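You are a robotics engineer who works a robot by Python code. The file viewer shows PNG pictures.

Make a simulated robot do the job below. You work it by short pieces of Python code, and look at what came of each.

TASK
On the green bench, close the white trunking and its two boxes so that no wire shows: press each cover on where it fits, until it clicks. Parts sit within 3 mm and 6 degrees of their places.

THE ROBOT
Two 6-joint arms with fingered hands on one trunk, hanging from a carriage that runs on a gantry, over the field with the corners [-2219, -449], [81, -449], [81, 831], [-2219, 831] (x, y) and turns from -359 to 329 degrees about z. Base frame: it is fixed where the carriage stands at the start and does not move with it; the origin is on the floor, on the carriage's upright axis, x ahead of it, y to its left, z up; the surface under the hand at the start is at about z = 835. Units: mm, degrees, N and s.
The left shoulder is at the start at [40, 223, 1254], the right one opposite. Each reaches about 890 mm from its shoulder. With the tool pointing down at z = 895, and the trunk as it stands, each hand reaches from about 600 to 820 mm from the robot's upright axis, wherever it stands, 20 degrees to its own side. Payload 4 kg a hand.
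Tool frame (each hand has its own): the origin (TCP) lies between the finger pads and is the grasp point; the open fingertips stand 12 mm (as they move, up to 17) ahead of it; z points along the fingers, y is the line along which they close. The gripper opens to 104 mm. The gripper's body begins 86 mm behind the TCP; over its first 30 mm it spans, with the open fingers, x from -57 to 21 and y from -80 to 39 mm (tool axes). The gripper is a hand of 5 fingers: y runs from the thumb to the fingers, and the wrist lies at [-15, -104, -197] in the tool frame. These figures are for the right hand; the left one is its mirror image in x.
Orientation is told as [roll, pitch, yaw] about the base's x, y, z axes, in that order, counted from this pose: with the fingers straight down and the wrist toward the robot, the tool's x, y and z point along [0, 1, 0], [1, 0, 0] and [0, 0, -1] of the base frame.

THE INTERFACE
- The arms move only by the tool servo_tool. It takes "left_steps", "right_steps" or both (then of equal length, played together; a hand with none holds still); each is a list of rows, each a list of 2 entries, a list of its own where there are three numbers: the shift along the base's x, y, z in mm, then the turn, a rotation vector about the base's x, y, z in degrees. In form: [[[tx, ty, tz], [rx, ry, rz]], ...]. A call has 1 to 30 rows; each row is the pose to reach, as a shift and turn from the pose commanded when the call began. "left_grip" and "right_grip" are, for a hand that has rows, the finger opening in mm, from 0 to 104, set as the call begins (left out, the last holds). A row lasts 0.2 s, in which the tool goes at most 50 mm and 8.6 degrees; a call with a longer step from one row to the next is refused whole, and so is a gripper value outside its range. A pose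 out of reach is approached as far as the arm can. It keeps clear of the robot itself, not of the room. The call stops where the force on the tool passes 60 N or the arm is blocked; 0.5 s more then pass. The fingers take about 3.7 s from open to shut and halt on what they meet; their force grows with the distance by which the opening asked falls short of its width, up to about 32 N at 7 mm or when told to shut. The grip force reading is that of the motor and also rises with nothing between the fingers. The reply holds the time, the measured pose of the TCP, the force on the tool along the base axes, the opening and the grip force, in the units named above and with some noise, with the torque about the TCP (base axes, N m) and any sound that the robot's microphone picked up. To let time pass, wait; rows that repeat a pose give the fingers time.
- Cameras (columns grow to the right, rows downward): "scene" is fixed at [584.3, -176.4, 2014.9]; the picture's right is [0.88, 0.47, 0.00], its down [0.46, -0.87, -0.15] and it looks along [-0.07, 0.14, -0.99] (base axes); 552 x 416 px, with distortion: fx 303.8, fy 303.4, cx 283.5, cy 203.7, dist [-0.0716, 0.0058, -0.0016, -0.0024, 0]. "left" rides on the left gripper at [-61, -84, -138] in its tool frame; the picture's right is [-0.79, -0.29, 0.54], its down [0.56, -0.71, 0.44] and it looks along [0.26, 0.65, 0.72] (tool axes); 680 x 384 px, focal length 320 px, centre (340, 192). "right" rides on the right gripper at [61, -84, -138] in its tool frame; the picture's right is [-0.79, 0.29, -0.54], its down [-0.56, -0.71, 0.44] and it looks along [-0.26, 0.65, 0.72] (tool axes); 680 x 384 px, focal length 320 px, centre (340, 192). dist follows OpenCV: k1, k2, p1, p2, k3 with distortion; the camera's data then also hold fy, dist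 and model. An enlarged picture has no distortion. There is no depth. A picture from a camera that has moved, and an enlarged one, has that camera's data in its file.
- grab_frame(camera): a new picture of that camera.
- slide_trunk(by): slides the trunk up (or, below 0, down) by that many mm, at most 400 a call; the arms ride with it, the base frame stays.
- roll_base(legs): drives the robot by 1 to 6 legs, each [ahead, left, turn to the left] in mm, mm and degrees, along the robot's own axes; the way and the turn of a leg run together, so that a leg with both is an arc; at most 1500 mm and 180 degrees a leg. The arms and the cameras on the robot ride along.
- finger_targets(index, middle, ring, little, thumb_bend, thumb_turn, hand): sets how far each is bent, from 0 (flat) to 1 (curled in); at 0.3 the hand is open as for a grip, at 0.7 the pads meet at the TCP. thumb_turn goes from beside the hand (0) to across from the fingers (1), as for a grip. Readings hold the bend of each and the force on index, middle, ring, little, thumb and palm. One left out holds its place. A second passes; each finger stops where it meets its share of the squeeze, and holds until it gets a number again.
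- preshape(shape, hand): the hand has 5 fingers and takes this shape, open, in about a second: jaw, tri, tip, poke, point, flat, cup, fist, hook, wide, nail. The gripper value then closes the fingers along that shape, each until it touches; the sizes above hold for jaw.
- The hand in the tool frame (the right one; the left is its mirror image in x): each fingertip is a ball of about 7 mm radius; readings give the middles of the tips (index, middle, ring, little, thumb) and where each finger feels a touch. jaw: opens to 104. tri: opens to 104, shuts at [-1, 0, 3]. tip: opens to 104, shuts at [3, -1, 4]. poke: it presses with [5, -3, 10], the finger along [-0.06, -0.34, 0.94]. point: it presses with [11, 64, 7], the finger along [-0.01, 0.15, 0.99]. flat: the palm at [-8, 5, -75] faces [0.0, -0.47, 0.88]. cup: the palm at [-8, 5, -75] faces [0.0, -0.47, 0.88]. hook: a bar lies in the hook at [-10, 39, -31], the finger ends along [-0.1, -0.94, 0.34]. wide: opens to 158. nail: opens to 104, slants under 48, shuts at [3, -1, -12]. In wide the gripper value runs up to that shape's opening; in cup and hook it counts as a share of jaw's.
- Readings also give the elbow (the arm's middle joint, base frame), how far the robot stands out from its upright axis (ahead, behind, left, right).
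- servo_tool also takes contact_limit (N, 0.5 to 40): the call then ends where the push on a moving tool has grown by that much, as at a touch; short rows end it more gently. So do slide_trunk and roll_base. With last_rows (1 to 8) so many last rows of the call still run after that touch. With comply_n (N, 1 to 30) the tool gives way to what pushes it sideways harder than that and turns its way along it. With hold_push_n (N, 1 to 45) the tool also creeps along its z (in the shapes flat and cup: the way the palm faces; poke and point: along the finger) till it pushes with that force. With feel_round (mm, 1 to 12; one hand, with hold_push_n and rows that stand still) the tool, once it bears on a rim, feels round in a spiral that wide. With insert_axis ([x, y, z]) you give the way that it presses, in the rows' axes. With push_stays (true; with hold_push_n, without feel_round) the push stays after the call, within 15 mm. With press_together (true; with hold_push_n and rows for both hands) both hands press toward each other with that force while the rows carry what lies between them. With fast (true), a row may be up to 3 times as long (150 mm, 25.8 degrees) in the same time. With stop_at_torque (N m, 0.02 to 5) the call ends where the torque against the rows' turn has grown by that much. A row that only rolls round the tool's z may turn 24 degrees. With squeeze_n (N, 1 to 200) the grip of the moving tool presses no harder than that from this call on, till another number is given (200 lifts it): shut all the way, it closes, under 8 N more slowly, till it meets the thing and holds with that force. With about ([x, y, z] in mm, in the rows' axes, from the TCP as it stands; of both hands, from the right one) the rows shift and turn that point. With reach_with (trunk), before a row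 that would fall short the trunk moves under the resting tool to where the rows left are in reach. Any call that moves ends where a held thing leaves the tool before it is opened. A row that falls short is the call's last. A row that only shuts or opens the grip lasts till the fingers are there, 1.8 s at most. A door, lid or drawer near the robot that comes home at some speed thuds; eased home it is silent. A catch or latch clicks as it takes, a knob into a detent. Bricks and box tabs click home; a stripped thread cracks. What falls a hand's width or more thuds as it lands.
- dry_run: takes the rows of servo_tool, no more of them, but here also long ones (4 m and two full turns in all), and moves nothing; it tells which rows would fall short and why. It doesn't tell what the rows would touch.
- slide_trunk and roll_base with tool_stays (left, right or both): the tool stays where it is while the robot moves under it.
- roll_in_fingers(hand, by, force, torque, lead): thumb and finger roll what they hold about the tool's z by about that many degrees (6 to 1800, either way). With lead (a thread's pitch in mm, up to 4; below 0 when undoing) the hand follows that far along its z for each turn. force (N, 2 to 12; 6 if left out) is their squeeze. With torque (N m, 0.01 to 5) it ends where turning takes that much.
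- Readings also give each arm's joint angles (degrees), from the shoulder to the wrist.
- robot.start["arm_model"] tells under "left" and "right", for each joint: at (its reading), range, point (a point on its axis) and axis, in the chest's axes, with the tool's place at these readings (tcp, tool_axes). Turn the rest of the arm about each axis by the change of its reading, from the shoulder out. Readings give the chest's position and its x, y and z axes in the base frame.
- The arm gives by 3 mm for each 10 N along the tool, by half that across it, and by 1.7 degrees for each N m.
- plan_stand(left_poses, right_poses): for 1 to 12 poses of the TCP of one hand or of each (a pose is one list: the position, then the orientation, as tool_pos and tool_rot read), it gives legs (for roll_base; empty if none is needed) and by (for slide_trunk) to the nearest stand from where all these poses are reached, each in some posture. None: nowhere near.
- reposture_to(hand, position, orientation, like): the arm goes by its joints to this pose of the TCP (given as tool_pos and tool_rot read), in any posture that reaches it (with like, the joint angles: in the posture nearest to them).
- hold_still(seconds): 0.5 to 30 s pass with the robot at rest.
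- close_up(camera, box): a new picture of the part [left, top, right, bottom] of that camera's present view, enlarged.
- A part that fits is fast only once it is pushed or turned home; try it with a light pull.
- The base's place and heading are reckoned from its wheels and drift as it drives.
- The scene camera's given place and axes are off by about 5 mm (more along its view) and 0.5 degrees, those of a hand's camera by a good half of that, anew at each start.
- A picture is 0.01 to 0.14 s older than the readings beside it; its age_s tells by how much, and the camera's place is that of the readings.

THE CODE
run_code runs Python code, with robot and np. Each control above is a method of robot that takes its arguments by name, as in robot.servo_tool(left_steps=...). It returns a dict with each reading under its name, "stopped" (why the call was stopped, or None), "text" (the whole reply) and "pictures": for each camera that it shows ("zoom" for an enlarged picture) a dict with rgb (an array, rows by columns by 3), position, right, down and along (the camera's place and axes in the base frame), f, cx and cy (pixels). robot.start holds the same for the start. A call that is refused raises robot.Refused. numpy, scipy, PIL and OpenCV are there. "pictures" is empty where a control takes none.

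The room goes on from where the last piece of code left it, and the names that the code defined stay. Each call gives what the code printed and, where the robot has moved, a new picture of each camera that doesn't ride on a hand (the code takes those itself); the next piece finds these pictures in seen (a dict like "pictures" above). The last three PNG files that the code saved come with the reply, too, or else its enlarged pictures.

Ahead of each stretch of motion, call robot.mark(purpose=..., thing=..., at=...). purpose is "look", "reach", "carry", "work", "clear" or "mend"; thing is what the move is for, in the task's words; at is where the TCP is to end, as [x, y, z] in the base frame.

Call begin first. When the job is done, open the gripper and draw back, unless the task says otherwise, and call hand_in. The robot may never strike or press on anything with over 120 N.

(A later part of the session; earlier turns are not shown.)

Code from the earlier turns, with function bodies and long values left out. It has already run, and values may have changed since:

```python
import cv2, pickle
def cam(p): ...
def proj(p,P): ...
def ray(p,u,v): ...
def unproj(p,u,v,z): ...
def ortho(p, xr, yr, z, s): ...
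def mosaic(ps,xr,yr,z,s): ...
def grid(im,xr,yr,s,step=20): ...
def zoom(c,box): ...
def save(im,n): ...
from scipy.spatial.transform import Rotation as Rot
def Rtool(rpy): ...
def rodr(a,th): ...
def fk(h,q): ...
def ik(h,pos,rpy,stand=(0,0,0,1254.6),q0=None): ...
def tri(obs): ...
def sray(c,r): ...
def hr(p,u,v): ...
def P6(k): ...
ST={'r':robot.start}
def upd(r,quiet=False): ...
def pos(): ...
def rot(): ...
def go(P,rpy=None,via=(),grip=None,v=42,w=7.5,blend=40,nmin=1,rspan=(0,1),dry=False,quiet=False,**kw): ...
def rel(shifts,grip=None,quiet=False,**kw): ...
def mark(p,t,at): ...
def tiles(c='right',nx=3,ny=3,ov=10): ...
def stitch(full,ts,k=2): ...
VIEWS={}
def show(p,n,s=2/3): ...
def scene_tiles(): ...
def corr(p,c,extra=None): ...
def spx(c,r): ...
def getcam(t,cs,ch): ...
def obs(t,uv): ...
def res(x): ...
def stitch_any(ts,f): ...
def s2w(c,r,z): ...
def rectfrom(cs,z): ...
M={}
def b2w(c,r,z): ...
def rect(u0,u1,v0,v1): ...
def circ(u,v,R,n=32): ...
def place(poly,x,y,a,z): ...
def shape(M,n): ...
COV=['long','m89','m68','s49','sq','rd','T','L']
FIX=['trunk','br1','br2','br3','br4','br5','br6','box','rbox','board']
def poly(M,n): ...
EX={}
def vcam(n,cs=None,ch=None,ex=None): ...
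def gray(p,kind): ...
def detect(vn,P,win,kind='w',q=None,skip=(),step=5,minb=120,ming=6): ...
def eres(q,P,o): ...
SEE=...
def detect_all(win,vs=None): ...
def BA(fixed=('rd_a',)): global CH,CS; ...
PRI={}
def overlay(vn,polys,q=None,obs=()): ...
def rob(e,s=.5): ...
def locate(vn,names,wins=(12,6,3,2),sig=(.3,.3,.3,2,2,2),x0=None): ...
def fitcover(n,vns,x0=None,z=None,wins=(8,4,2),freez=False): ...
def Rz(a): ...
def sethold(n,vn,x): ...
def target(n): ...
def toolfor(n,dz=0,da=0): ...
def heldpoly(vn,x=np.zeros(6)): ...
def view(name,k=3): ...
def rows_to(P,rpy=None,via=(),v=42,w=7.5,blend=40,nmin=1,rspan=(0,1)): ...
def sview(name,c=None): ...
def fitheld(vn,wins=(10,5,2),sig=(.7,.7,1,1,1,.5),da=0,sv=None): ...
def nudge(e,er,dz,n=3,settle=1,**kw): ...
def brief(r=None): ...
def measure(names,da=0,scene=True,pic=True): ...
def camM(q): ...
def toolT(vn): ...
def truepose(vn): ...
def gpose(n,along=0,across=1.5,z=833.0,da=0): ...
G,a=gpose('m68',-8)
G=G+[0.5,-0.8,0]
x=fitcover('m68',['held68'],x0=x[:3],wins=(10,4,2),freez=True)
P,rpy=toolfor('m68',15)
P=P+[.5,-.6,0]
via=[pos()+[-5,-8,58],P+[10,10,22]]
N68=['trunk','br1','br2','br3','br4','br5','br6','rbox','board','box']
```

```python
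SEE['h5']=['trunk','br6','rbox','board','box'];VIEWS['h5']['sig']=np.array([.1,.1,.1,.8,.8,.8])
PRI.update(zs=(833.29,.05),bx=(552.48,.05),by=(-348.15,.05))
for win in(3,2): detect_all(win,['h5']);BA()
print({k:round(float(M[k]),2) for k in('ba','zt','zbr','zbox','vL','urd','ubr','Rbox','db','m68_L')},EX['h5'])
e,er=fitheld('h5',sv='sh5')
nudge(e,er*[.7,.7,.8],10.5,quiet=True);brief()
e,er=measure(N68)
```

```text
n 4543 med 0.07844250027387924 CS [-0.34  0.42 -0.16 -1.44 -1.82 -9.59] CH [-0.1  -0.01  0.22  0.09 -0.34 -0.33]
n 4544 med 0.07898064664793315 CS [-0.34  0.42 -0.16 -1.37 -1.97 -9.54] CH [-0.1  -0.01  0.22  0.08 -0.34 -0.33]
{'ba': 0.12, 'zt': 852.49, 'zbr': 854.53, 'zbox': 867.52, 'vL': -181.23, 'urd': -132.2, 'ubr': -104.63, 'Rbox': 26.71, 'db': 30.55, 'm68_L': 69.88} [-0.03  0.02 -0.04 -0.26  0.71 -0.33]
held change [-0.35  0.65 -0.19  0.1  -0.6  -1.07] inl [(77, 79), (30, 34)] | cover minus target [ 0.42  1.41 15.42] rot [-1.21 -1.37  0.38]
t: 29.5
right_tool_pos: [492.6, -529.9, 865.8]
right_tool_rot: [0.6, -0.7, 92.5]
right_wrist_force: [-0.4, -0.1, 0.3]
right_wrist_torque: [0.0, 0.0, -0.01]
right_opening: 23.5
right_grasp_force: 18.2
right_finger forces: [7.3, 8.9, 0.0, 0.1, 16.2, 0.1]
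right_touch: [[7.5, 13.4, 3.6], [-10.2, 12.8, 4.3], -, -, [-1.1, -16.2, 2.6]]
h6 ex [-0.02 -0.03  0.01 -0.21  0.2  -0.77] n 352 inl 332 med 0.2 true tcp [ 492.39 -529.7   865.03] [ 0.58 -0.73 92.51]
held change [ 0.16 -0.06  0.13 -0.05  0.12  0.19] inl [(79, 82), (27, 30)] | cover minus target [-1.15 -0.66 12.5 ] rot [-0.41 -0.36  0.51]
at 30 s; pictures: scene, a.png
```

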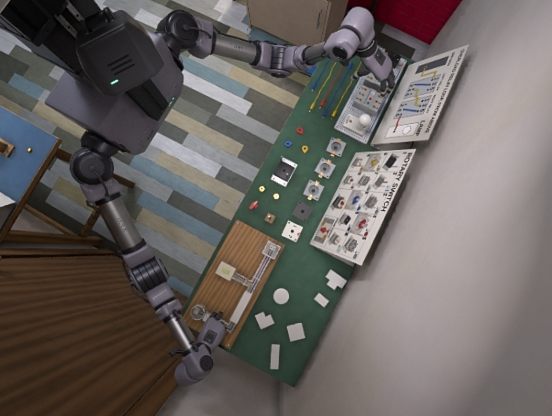

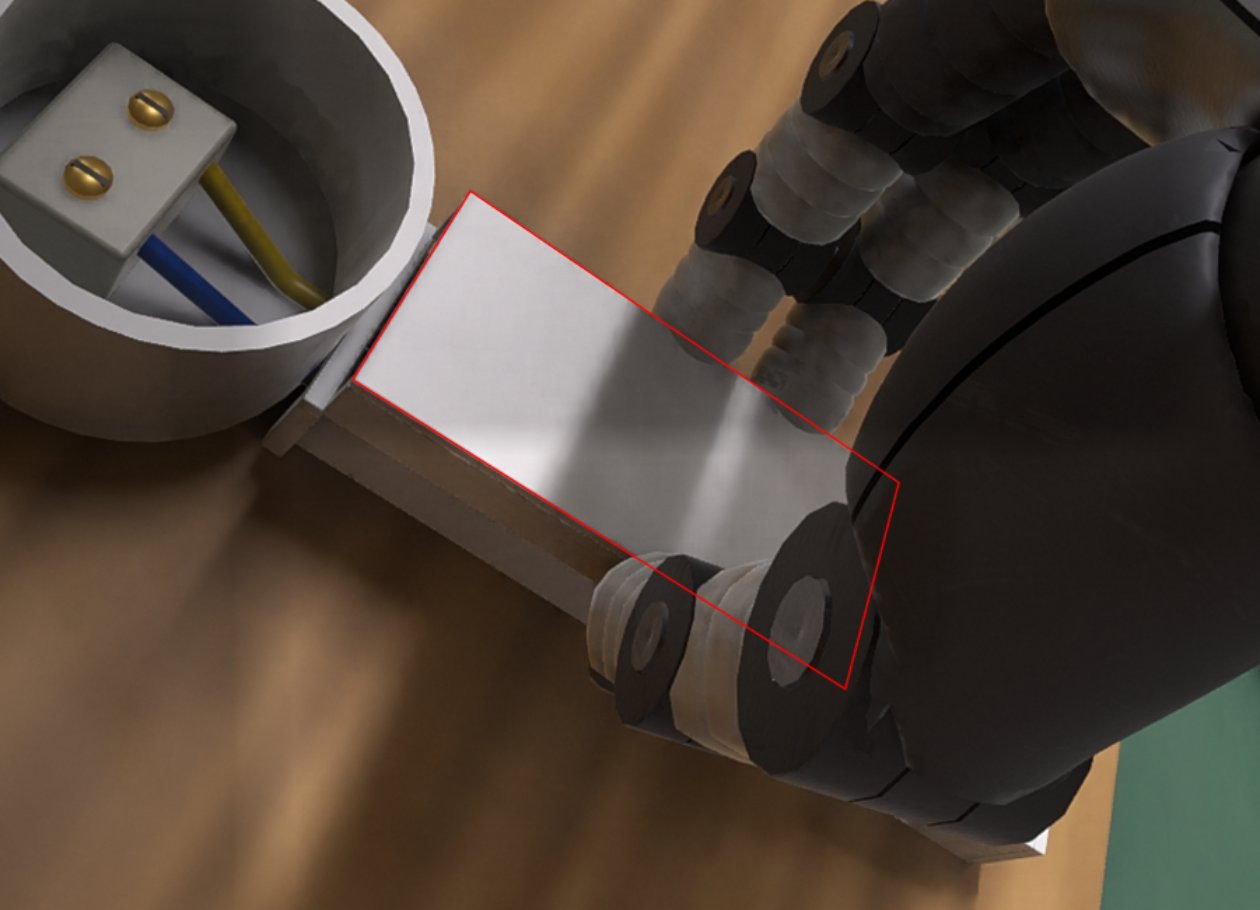

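```python
nudge(e*[.9,.9,1],er*[.5,.5,.8],9.3,quiet=True,contact_limit=5);brief()
e,er=measure(N68)
```

```text
t: 30.5
right_tool_pos: [494.9, -527.8, 862.3]
right_tool_rot: [1.0, -1.0, 91.9]
right_wrist_force: [0.6, 0.0, 0.0]
right_wrist_torque: [0.0, 0.02, 0.0]
right_opening: 23.5
right_grasp_force: 18.1
right_finger forces: [7.5, 8.7, 0.1, 0.0, 16.2, 0.0]
right_touch: [[6.5, 14.3, 4.1], [-9.8, 12.6, 3.5], -, -, [-1.4, -16.3, 3.6]]
h7 ex [-0.07 -0.1  -0.07 -1.87  0.02  0.1 ] n 373 inl 357 med 0.17 true tcp [ 493.03 -527.78  862.4 ] [ 0.93 -1.1  91.83]
held change [ 2.52  0.24  0.1  -0.14 -0.01 -0.47] inl [(81, 82), (30, 30)] | cover minus target [-0.19  0.26  9.43] rot [-0.31  2.46  0.1 ]
at 31 s; pictures: scene, a.png
```

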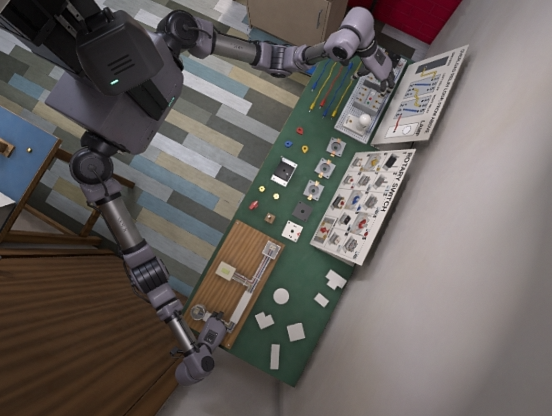

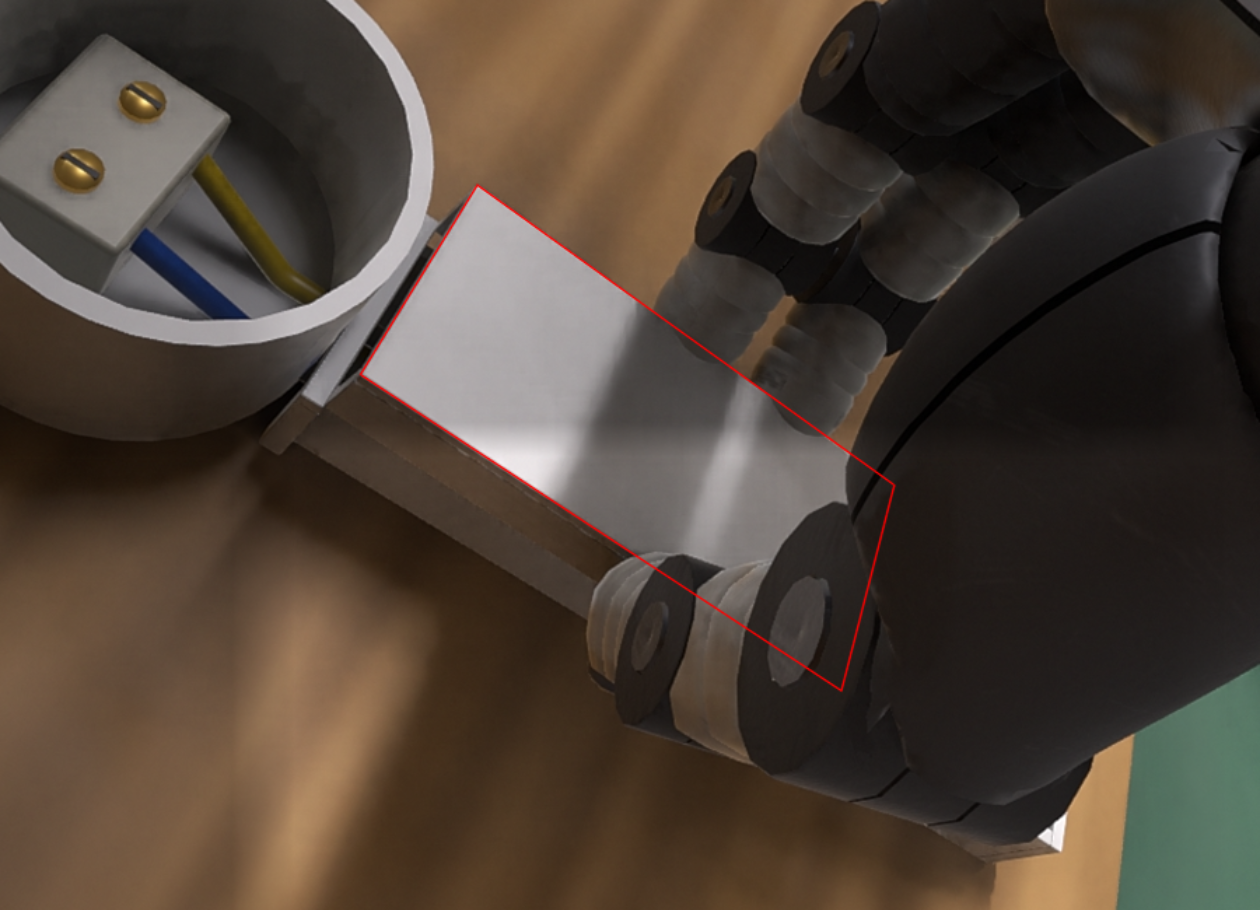

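```python
rel([[.6,-.1,0,0,-.2,0],[.9,-.2,-.3,0,-.5,0],[.9,-.2,-1.5,0,-.7,0],[.9,-.2,-3,0,-.7,0],[.9,-.2,-3,0,-.7,0]],contact_limit=4,quiet=True);brief()
e,er=measure(N68)
```

```text
t: 31.7
right_tool_pos: [494.0, -528.2, 859.8]
right_tool_rot: [0.3, -1.0, 91.9]
right_wrist_force: [-1.0, 0.0, 0.5]
right_wrist_torque: [-0.02, 0.03, -0.01]
right_opening: 23.5
right_grasp_force: 18.0
right_finger forces: [7.4, 8.9, 0.0, 0.0, 16.1, 0.1]
right_touch: [[6.8, 13.9, 4.3], [-9.2, 13.0, 3.3], -, -, [-0.1, -16.1, 3.0]]
h8 ex [ 0.08 -0.11 -0.   -1.48  1.38 -0.04] n 380 inl 363 med 0.18 true tcp [ 492.52 -526.82  859.76] [ 0.38 -1.11 91.9 ]
held change [-2.06 -0.1  -0.1   0.06  0.06  0.6 ] inl [(77, 82), (30, 30)] | cover minus target [0.56 0.48 6.09] rot [-0.37 -0.3   0.01]
at 32 s; pictures: scene, a.png
```

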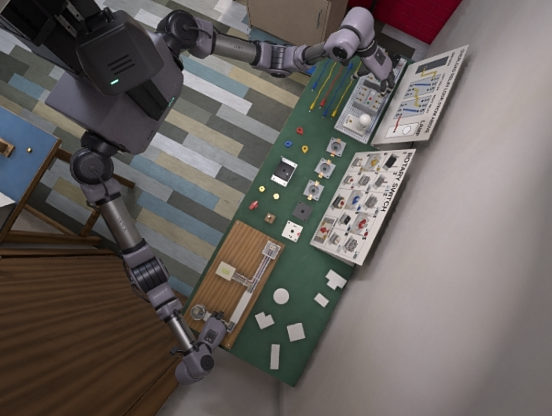

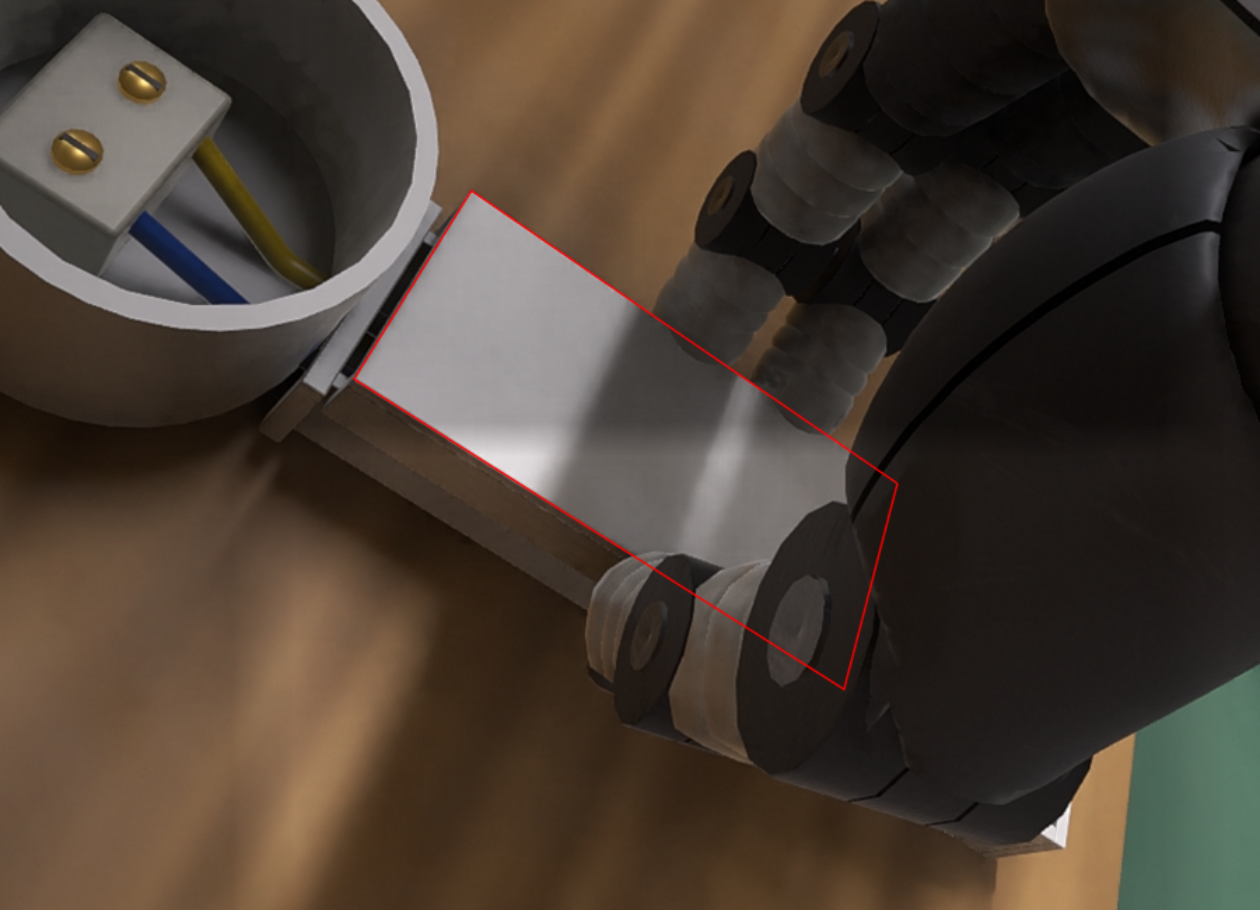

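```python
mark('work','70 mm straight cover',pos()+[0,0,-8])
r=rel([[-.2,-.3,-2.5],[-.3,-.3,-5],[-.3,-.3,-7.5],[-.3,-.3,-10],[-.3,-.3,-12],[-.3,-.3,-14],[-.3,-.3,-16],[-.3,-.3,-18],[-.3,-.3,-19]],contact_limit=17,quiet=True);brief()
v=view('press2');save(cv2.resize(v['rgb'][450:1100,500:1400],None,fx=1.4,fy=1.4),'a.png')
```

```text
t: 33.7
right_tool_pos: [493.8, -528.9, 853.1]
right_tool_rot: [0.3, -1.0, 92.0]
right_wrist_force: [-2.0, 0.1, 3.9]
right_wrist_torque: [0.03, 0.01, 0.05]
right_opening: 24.1
right_grasp_force: 18.1
right_finger forces: [8.0, 9.9, 0.0, 0.0, 17.3, 0.0]
right_touch: [[7.1, 15.0, 3.3], [-9.9, 13.7, 3.8], -, -, [0.2, -16.0, 3.0]]
heard: snap
stopped in row 8 (right hand): the force on the tool changed by as much as was asked; the commanded pose now lies on the row's line, as far along as the tool got
at 34 s; pictures: scene, a.png
```

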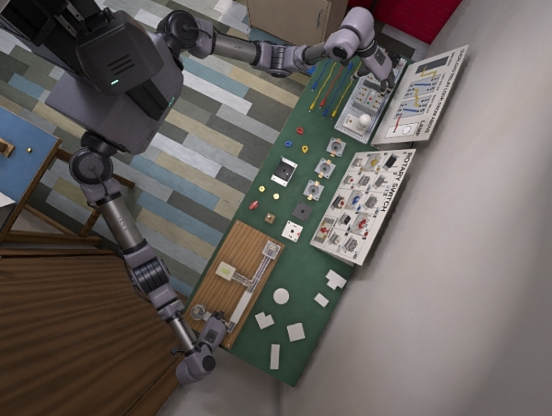

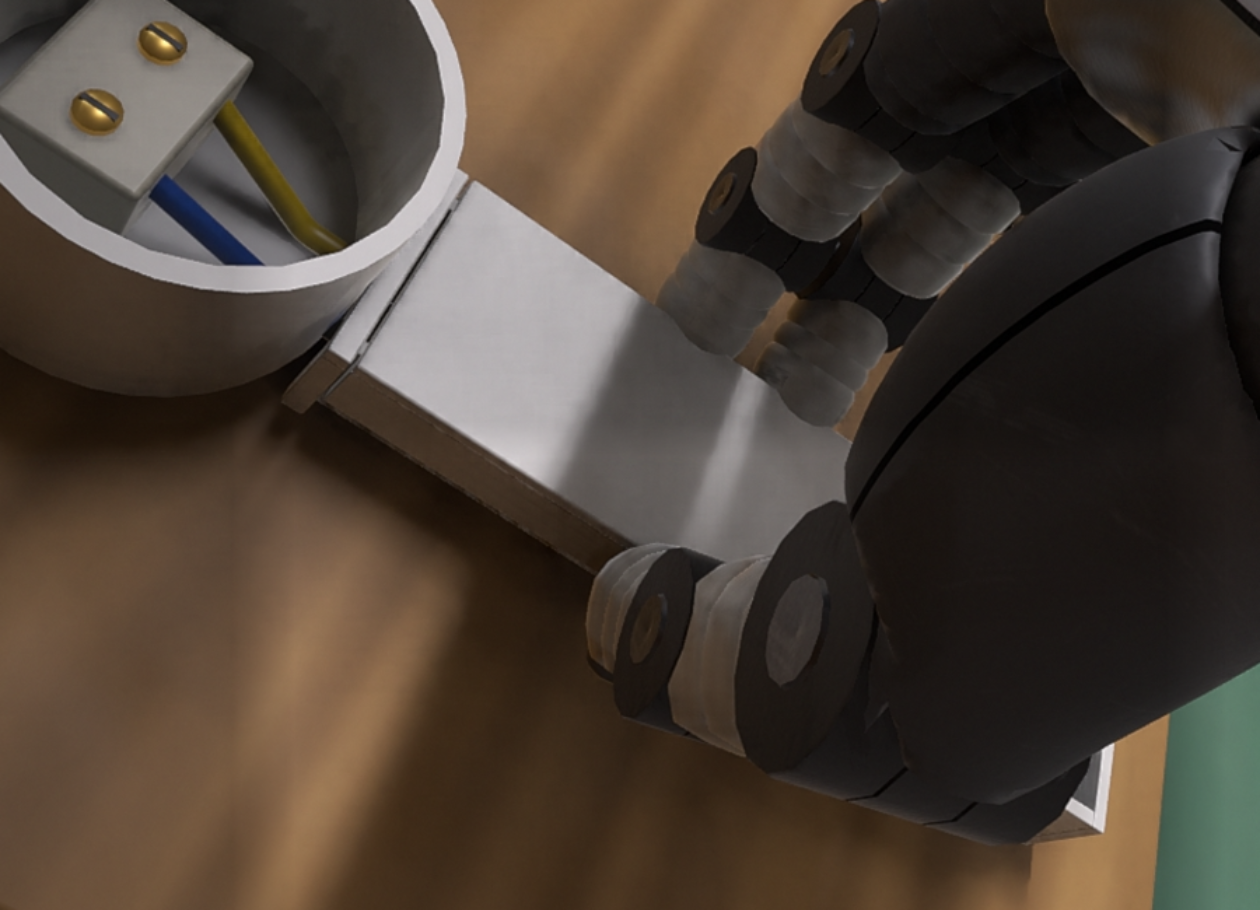

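```python
mark('work','70 mm straight cover',pos()+[0,0,1])
r=rel([[0,0,3],[0,0,6],[0,0,6],[0,0,6]],quiet=True);brief()
v=view('pull2');save(cv2.resize(v['rgb'][450:1100,500:1400],None,fx=1.4,fy=1.4),'a.png')
G,a=gpose('L',28.5,across=1,z=834.5);G=G+[.5,-.7,0];print(G,a)
P=G+[0,0,24]
via=[pos()+[3,3,42],P+[0,0,36]]
go(P,[0,0,a],via=via,dry=True,rspan=(.08,.92),blend=30)
```

```text
t: 34.6
right_tool_pos: [494.5, -528.2, 855.2]
right_tool_rot: [0.3, -1.0, 91.9]
right_wrist_force: [2.1, -1.8, -8.0]
right_mean force: [2.49, -2.04, -7.5]
right_wrist_torque: [0.01, -0.02, -0.03]
right_opening: 22.2
right_grasp_force: 17.9
right_finger forces: [6.9, 8.0, 0.0, 0.0, 16.5, 0.1]
right_touch: [[6.3, 13.8, 4.4], [-10.1, 12.6, 3.7], -, -, [-1.0, -15.7, 3.5]]
[ 673.4  -434.24  834.5 ] -37.56254383622988
25 every row is in reach
right fingertips at the last pose, as now bent (base frame): [[692.0, -440.0, 857.0], [681.0, -454.0, 857.0], [653.0, -454.0, 927.0], [641.0, -465.0, 932.0], [656.0, -422.0, 858.0]]
at 35 s; pictures: scene, a.png
```

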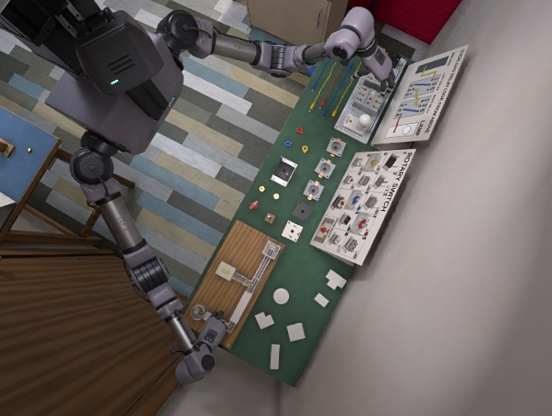

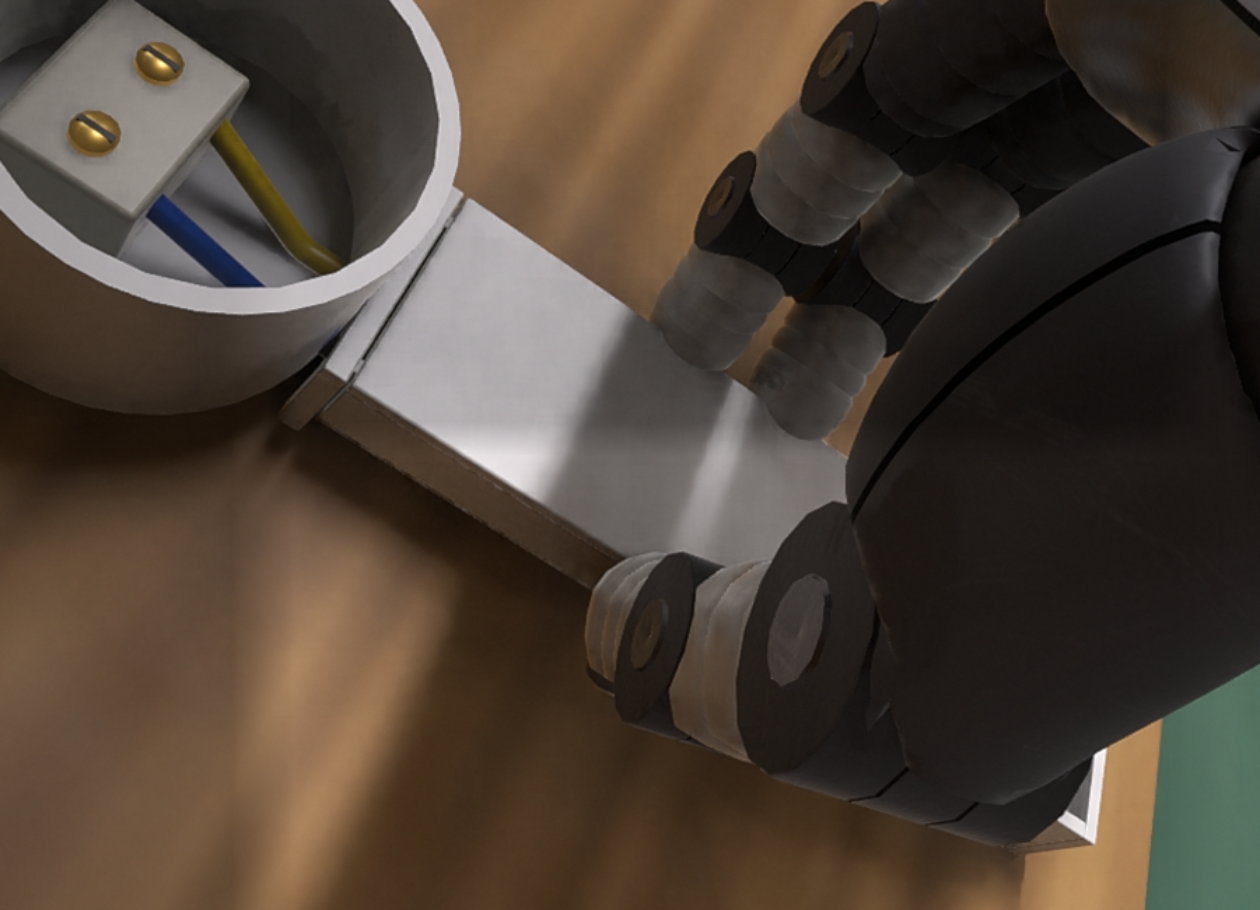

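```python
mark('clear','70 mm straight cover',pos())
rel([[0,0,-3.5]],grip=72,quiet=True);brief()
M['rd_a']=45.
G,a=gpose('rd',0.7,across=1,z=833.0);G=G+[.4,-.7,0];print(G,a)
P=G+[0,0,24]
mark('reach','round lid',G)
via=[pos()+[2,0,42],P+[0,0,36]]
go(P,[0,0,a],via=via,rspan=(.08,.9),blend=30,quiet=True);brief()
v=view('prerd');locate('prerd',['rd','T','s49','box','board','trunk','br1','br2','sq','L']);print(truepose('prerd'))
x=fitcover('rd',['prerd'])
show(overlay('prerd',[poly(M,n) for n in ['rd','T','s49','box','board','trunk','sq','L']]),'a.png')
```

```text
t: 35.3
right_tool_pos: [493.9, -529.3, 854.6]
right_tool_rot: [0.3, -1.0, 92.0]
right_wrist_force: [0.3, 2.0, 0.1]
right_wrist_torque: [0.0, 0.01, -0.01]
right_opening: 25.8
right_grasp_force: 0.1
right_finger forces: [0.7, 0.6, 0.0, 0.0, 0.6, 0.0]
right_touch: [[7.8, 14.0, 3.8], [-10.0, 12.7, 4.4], -, -, [-1.1, -16.3, 3.4]]
[ 668.46 -335.12  833.  ] 45.0
t: 38.2
right_tool_pos: [670.4, -333.4, 856.3]
right_tool_rot: [0.3, 0.2, 45.0]
right_wrist_force: [0.1, -0.3, -0.5]
right_wrist_torque: [-0.01, 0.0, 0.0]
right_opening: 72.4
right_grasp_force: 0.0
right_finger forces: [0.0, 0.0, 0.1, 0.0, 0.0, 0.0]
prerd ex [ 0.03  0.   -0.04 -0.15  1.53 -0.63] n 433 inl 417 med 0.16 true tcp [ 670.25 -331.87  855.67] [ 0.33  0.2  44.96]
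(array([ 669.26, -334.01,  856.5 ]), array([ 0.16,  0.12, 45.09]))
rd [ 667.84 -335.66   45.01  832.65] n 58 inl 56 med 0.24
at 38 s; pictures: scene, a.png
```

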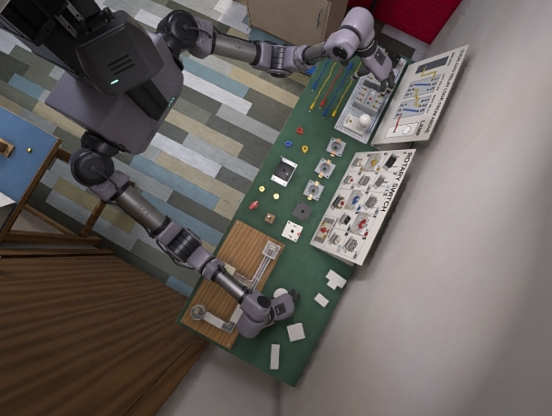

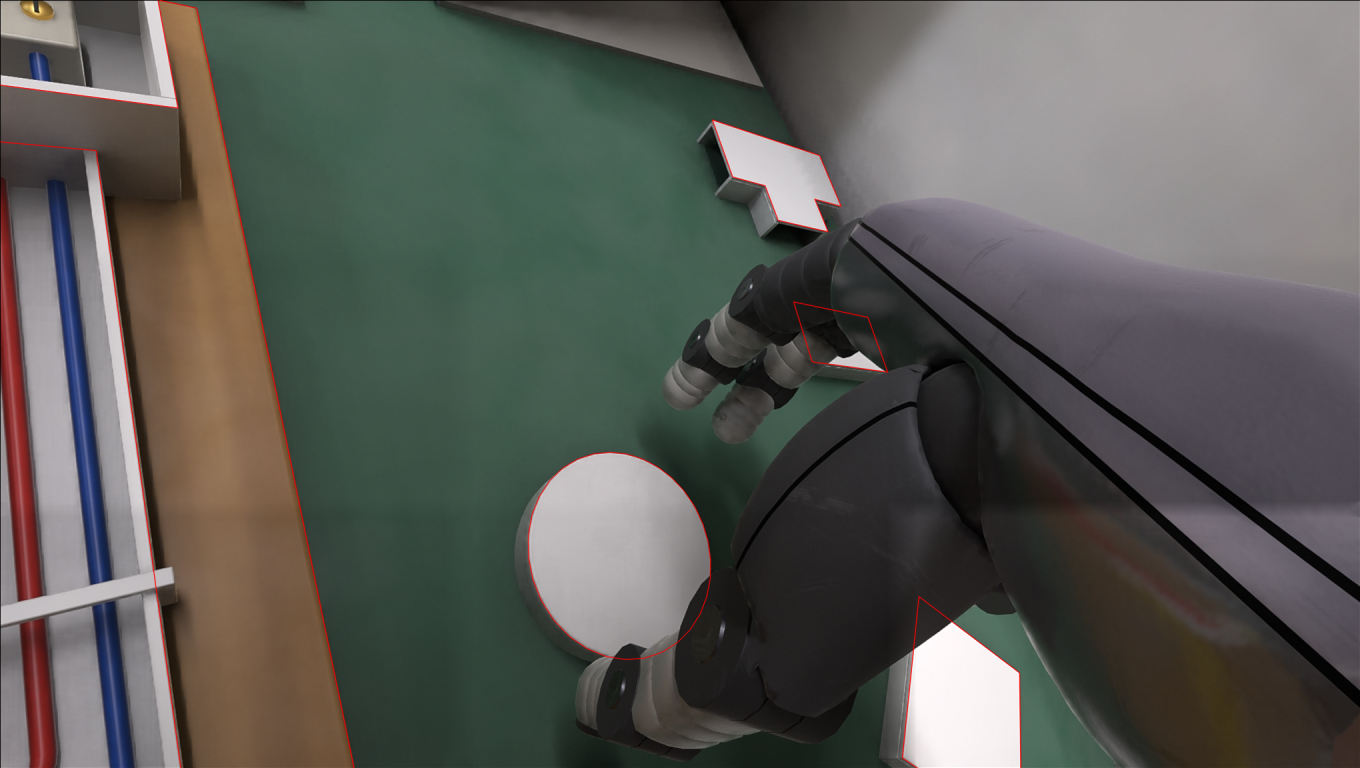

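```python
def descend(vn,Gtrue,a,**kw):
    t,r_=truepose(vn);d=np.array(Gtrue)-t
    rv=Rot.from_matrix(Rtool([0,0,a] if np.isscalar(a) else a)@toolT(vn)[0].T).as_rotvec(degrees=True)
    rows=[np.r_[d[:2]*min(1,u*1.6),d[2]*u,rv*min(1,u*1.6)] for u in(.2,.55,.83,.96,1)]
    rel(rows,quiet=True,**kw);brief()
def close(sq=18,dz=0):
    rel([[0,0,dz]]*5,grip=0,squeeze_n=sq,quiet=True);brief()
G,a=gpose('rd',0.7,across=1,z=832.7)
descend('prerd',G,a)
NR=['T','s49','box','board','trunk','br1','sq']
v=view('atrd');locate('atrd',NR);t,_=truepose('atrd');print(t)
x=fitcover('rd',['atrd'])
assert np.linalg.norm(x[:2]-t[:2])<4
close(18,dz=float(np.clip(832.5-t[2],-2,.5)))
v=view('heldrd');locate('heldrd',NR);print(truepose('heldrd'))
x=fitcover('rd',['heldrd'],wins=(16,8,4,2),freez=True);x[2]=45;sethold('rd','heldrd',x)
save(cv2.resize(overlay('heldrd',[heldpoly('heldrd')[0]])[450:1100,500:1400],None,fx=1.4,fy=1.4),'a.png')
P,rpy=toolfor('rd',15,da=45);P=P+[.5,-.6,0];print(P,rpy)
via=[pos()+[0,0,68],P+[0,0,24]]
go(P,rpy,via=via,v=38,dry=True)
```

```text
t: 39.4
right_tool_pos: [668.1, -336.2, 833.9]
right_tool_rot: [0.2, 0.2, 45.0]
right_wrist_force: [-0.1, -0.1, -0.1]
right_wrist_torque: [0.02, 0.02, -0.01]
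right_opening: 72.4
right_grasp_force: 0.2
right_finger forces: [0.0, 0.0, 0.1, 0.0, 0.0, 0.1]
atrd ex [ 0.08  0.01  0.08 -0.39  1.68 -0.32] n 280 inl 269 med 0.14 true tcp [ 667.71 -334.52  833.58] [ 0.28  0.21 45.08]
[ 667.66 -333.87  833.49]
rd [ 667.85 -335.66   44.67  832.65] n 51 inl 43 med 0.3
t: 40.9
right_tool_pos: [666.7, -334.9, 831.6]
right_tool_rot: [0.2, 0.2, 45.0]
right_wrist_force: [-0.5, 0.0, 0.6]
right_mean force: [0.43, 0.1, -0.01]
right_wrist_torque: [-0.04, -0.01, -0.02]
right_opening: 51.5
right_grasp_force: 18.2
right_finger forces: [4.4, 6.4, 0.0, 0.0, 10.6, 0.1]
right_touch: [[5.7, 28.1, 3.9], [-9.1, 28.9, 3.1], -, -, [-1.0, -28.9, 2.8]]
heldrd ex [ 0.08  0.11  0.01 -1.23  3.4   0.12] n 272 inl 261 med 0.13 true tcp [ 665.47 -331.5   831.72] [ 0.28  0.31 45.01]
(array([ 666.82, -333.99,  832.35]), array([ 0.09,  0.09, 45.1 ]))
rd [ 668.02 -336.94   42.2   833.23] n 40 inl 39 med 0.15
in tool [-2.93 -1.24 -0.88]
[ 419.96 -527.32  883.64] [ 0.09  0.09 45.22]
14 every row is in reach
right fingertips at the last pose, as now bent (base frame): [[438.0, -499.0, 880.0], [451.0, -511.0, 880.0], [434.0, -551.0, 941.0], [443.0, -564.0, 948.0], [396.0, -552.0, 881.0]]
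at 41 s; pictures: scene, a.png
```

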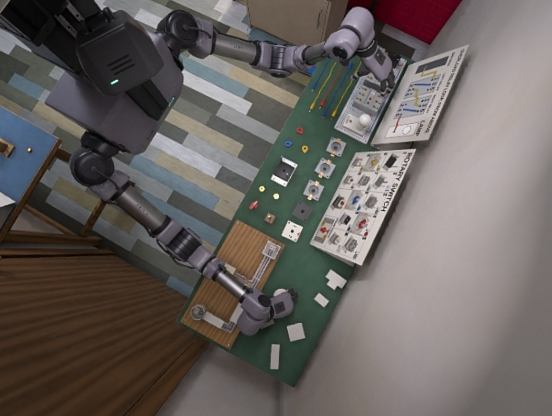

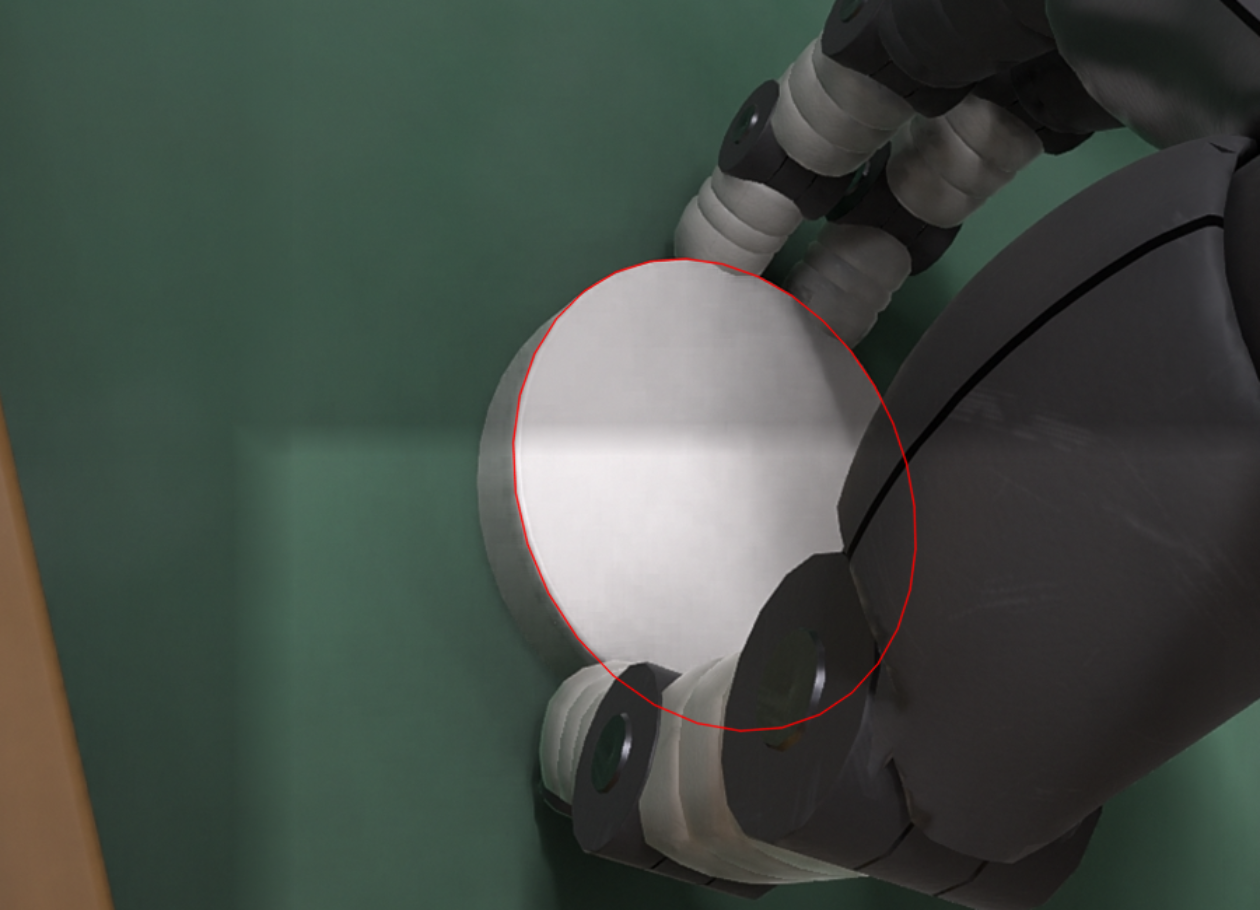

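```python
def circ(u,v,R,n=96): return [(u+R*np.cos(t),v+R*np.sin(t)) for t in np.arange(n)*2*np.pi/n]
M['rd_R']*=.9957;M['Rbox']*=.9957
detect_all(2);BA();print(M['rd_R'],M['Rbox'],M['urd'],M['vL'])
mark('carry','round lid',toolfor('rd',da=45)[0])
go(P,rpy,via=via,v=38)
NRB=['trunk','br1','br2','br3','board','box']
e,er=measure(NRB,da=45)
show(overlay(ST['vn'],[poly(M,n) for n in FIX]),'b.png');save(overlay('s'+ST['vn'],[heldpoly(ST['vn'])[0]]),'c.png')
```

```text
n 4862 med 0.07929305971665664 CS [-0.36  0.44 -0.17 -1.79 -2.22 -9.44] CH [-0.09  0.    0.22  0.06 -0.33 -0.32]
29.44725666190006 26.592290154630486 -132.22443467183837 -181.24229209902572
t: 43.9
right_tool_pos: [419.5, -528.2, 883.3]
right_tool_rot: [-0.1, -0.2, 45.1]
right_wrist_force: [-0.2, -0.4, 0.5]
right_wrist_torque: [0.0, 0.0, -0.02]
right_opening: 48.5
right_grasp_force: 18.1
right_bend: [0.52, 0.51, 1.0, 1.0, 0.53, 1.0]
right_finger forces: [7.8, 9.9, 0.0, 0.0, 16.9, 0.1]
right_fingertips: [[7.5, 29.3, 3.6], [-9.5, 32.2, 4.6], [-27.3, -4.7, -65.6], [-43.2, -7.5, -70.0], [0.3, -33.7, 3.5]]
right_touch: [[5.8, 25.4, 3.4], [-9.0, 28.4, 3.2], -, -, [0.2, -29.6, 3.8]]
right_joint angles: [-12.1, 77.4, 0.0, 95.7, 105.1, -52.6, -51.8]
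right_elbow: [51.7, -556.1, 1175.9]
right joints allow a turn about the tool's z of: [10.0, -50.0]
robot x, y, heading: [1.7, -0.7, 0.2]
stands out: [668.0, 94.0, 487.0, 665.0]
chest position: [-0.7, 1.0, 1254.6]
h9 ex [ 0.16 -0.07  0.03  1.39  1.29 -0.42] n 265 inl 259 med 0.14 true tcp [ 420.89 -526.91  882.88] [ 0.06 -0.27 45.13]
held change [ 1.2  -1.65  0.02 -0.69 -0.45 -1.12] inl [(34, 36), (25, 27)] | cover minus target [ 1.57 -1.46 15.63] rot [ 2.26 -0.68 -0.06]
at 44 s; pictures: scene, a.png, b.png, c.png
```

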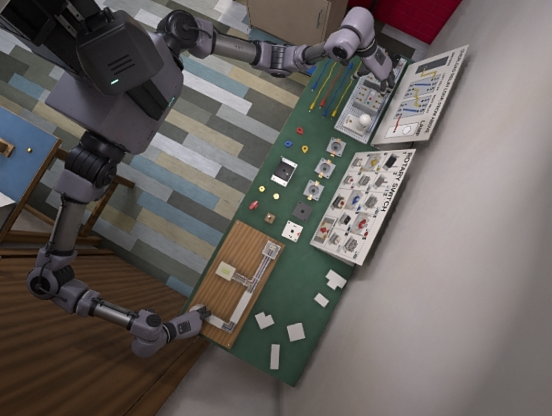

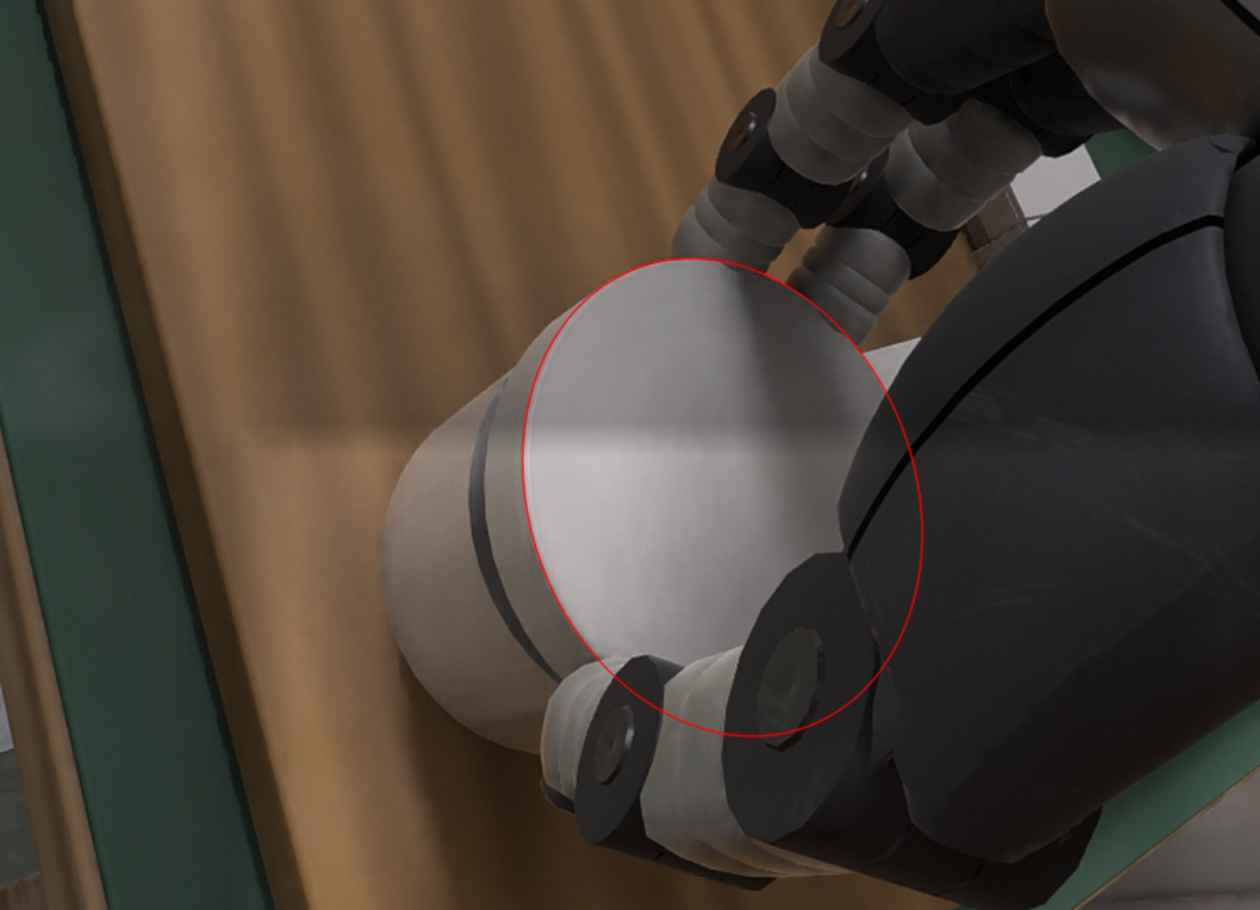

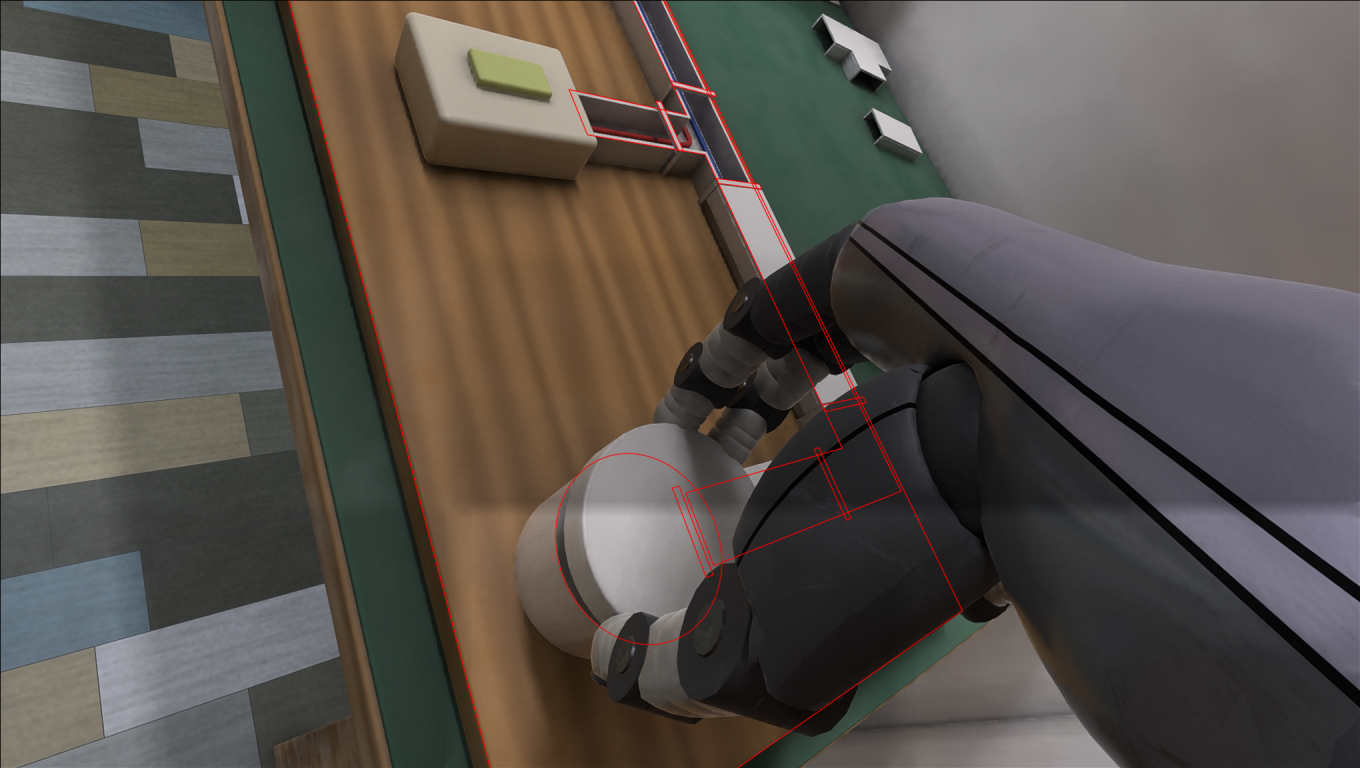

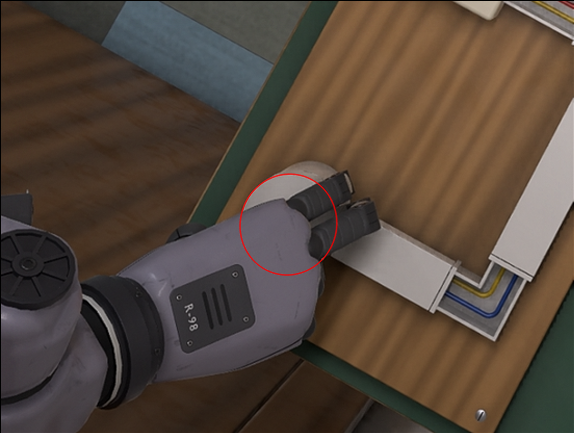

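```python
for i in range(2): e,er=fitheld(ST['vn'],sv='s'+ST['vn'],da=45,wins=(3,2))
nudge(e,er*[.85,.85,0],11,quiet=True,contact_limit=5);brief()
e,er=measure(NRB,da=45)
```

```text
held change [ 0.16 -0.14 -0.    0.   -0.02  0.01] inl [(34, 36), (25, 27)] | cover minus target [ 1.55 -1.47 15.62] rot [ 2.47 -0.66 -0.06]
held change [ 0.05 -0.04 -0.   -0.   -0.    0.01] inl [(34, 36), (25, 27)] | cover minus target [ 1.55 -1.47 15.61] rot [ 2.53 -0.65 -0.06]
t: 44.9
right_tool_pos: [419.5, -526.5, 878.6]
right_tool_rot: [-1.3, 1.4, 45.2]
right_wrist_force: [0.1, 0.7, -0.1]
right_wrist_torque: [0.01, 0.02, 0.01]
right_opening: 48.5
right_grasp_force: 18.5
right_finger forces: [7.8, 9.8, 0.0, 0.1, 16.7, 0.2]
right_touch: [[7.0, 26.0, 4.1], [-9.1, 28.3, 3.3], -, -, [0.0, -29.9, 3.2]]
h10 ex [ 0.05  0.04 -0.08  1.03  0.08 -0.25] n 256 inl 251 med 0.14 true tcp [ 420.53 -526.42  878.35] [-1.25  1.44 45.12]
held change [-0.18  0.    0.01  0.32 -0.14 -0.11] inl [(35, 37), (22, 25)] | cover minus target [-0.09 -0.53 11.53] rot [ 0.29 -0.49 -0.02]
at 45 s; pictures: scene, a.png
```

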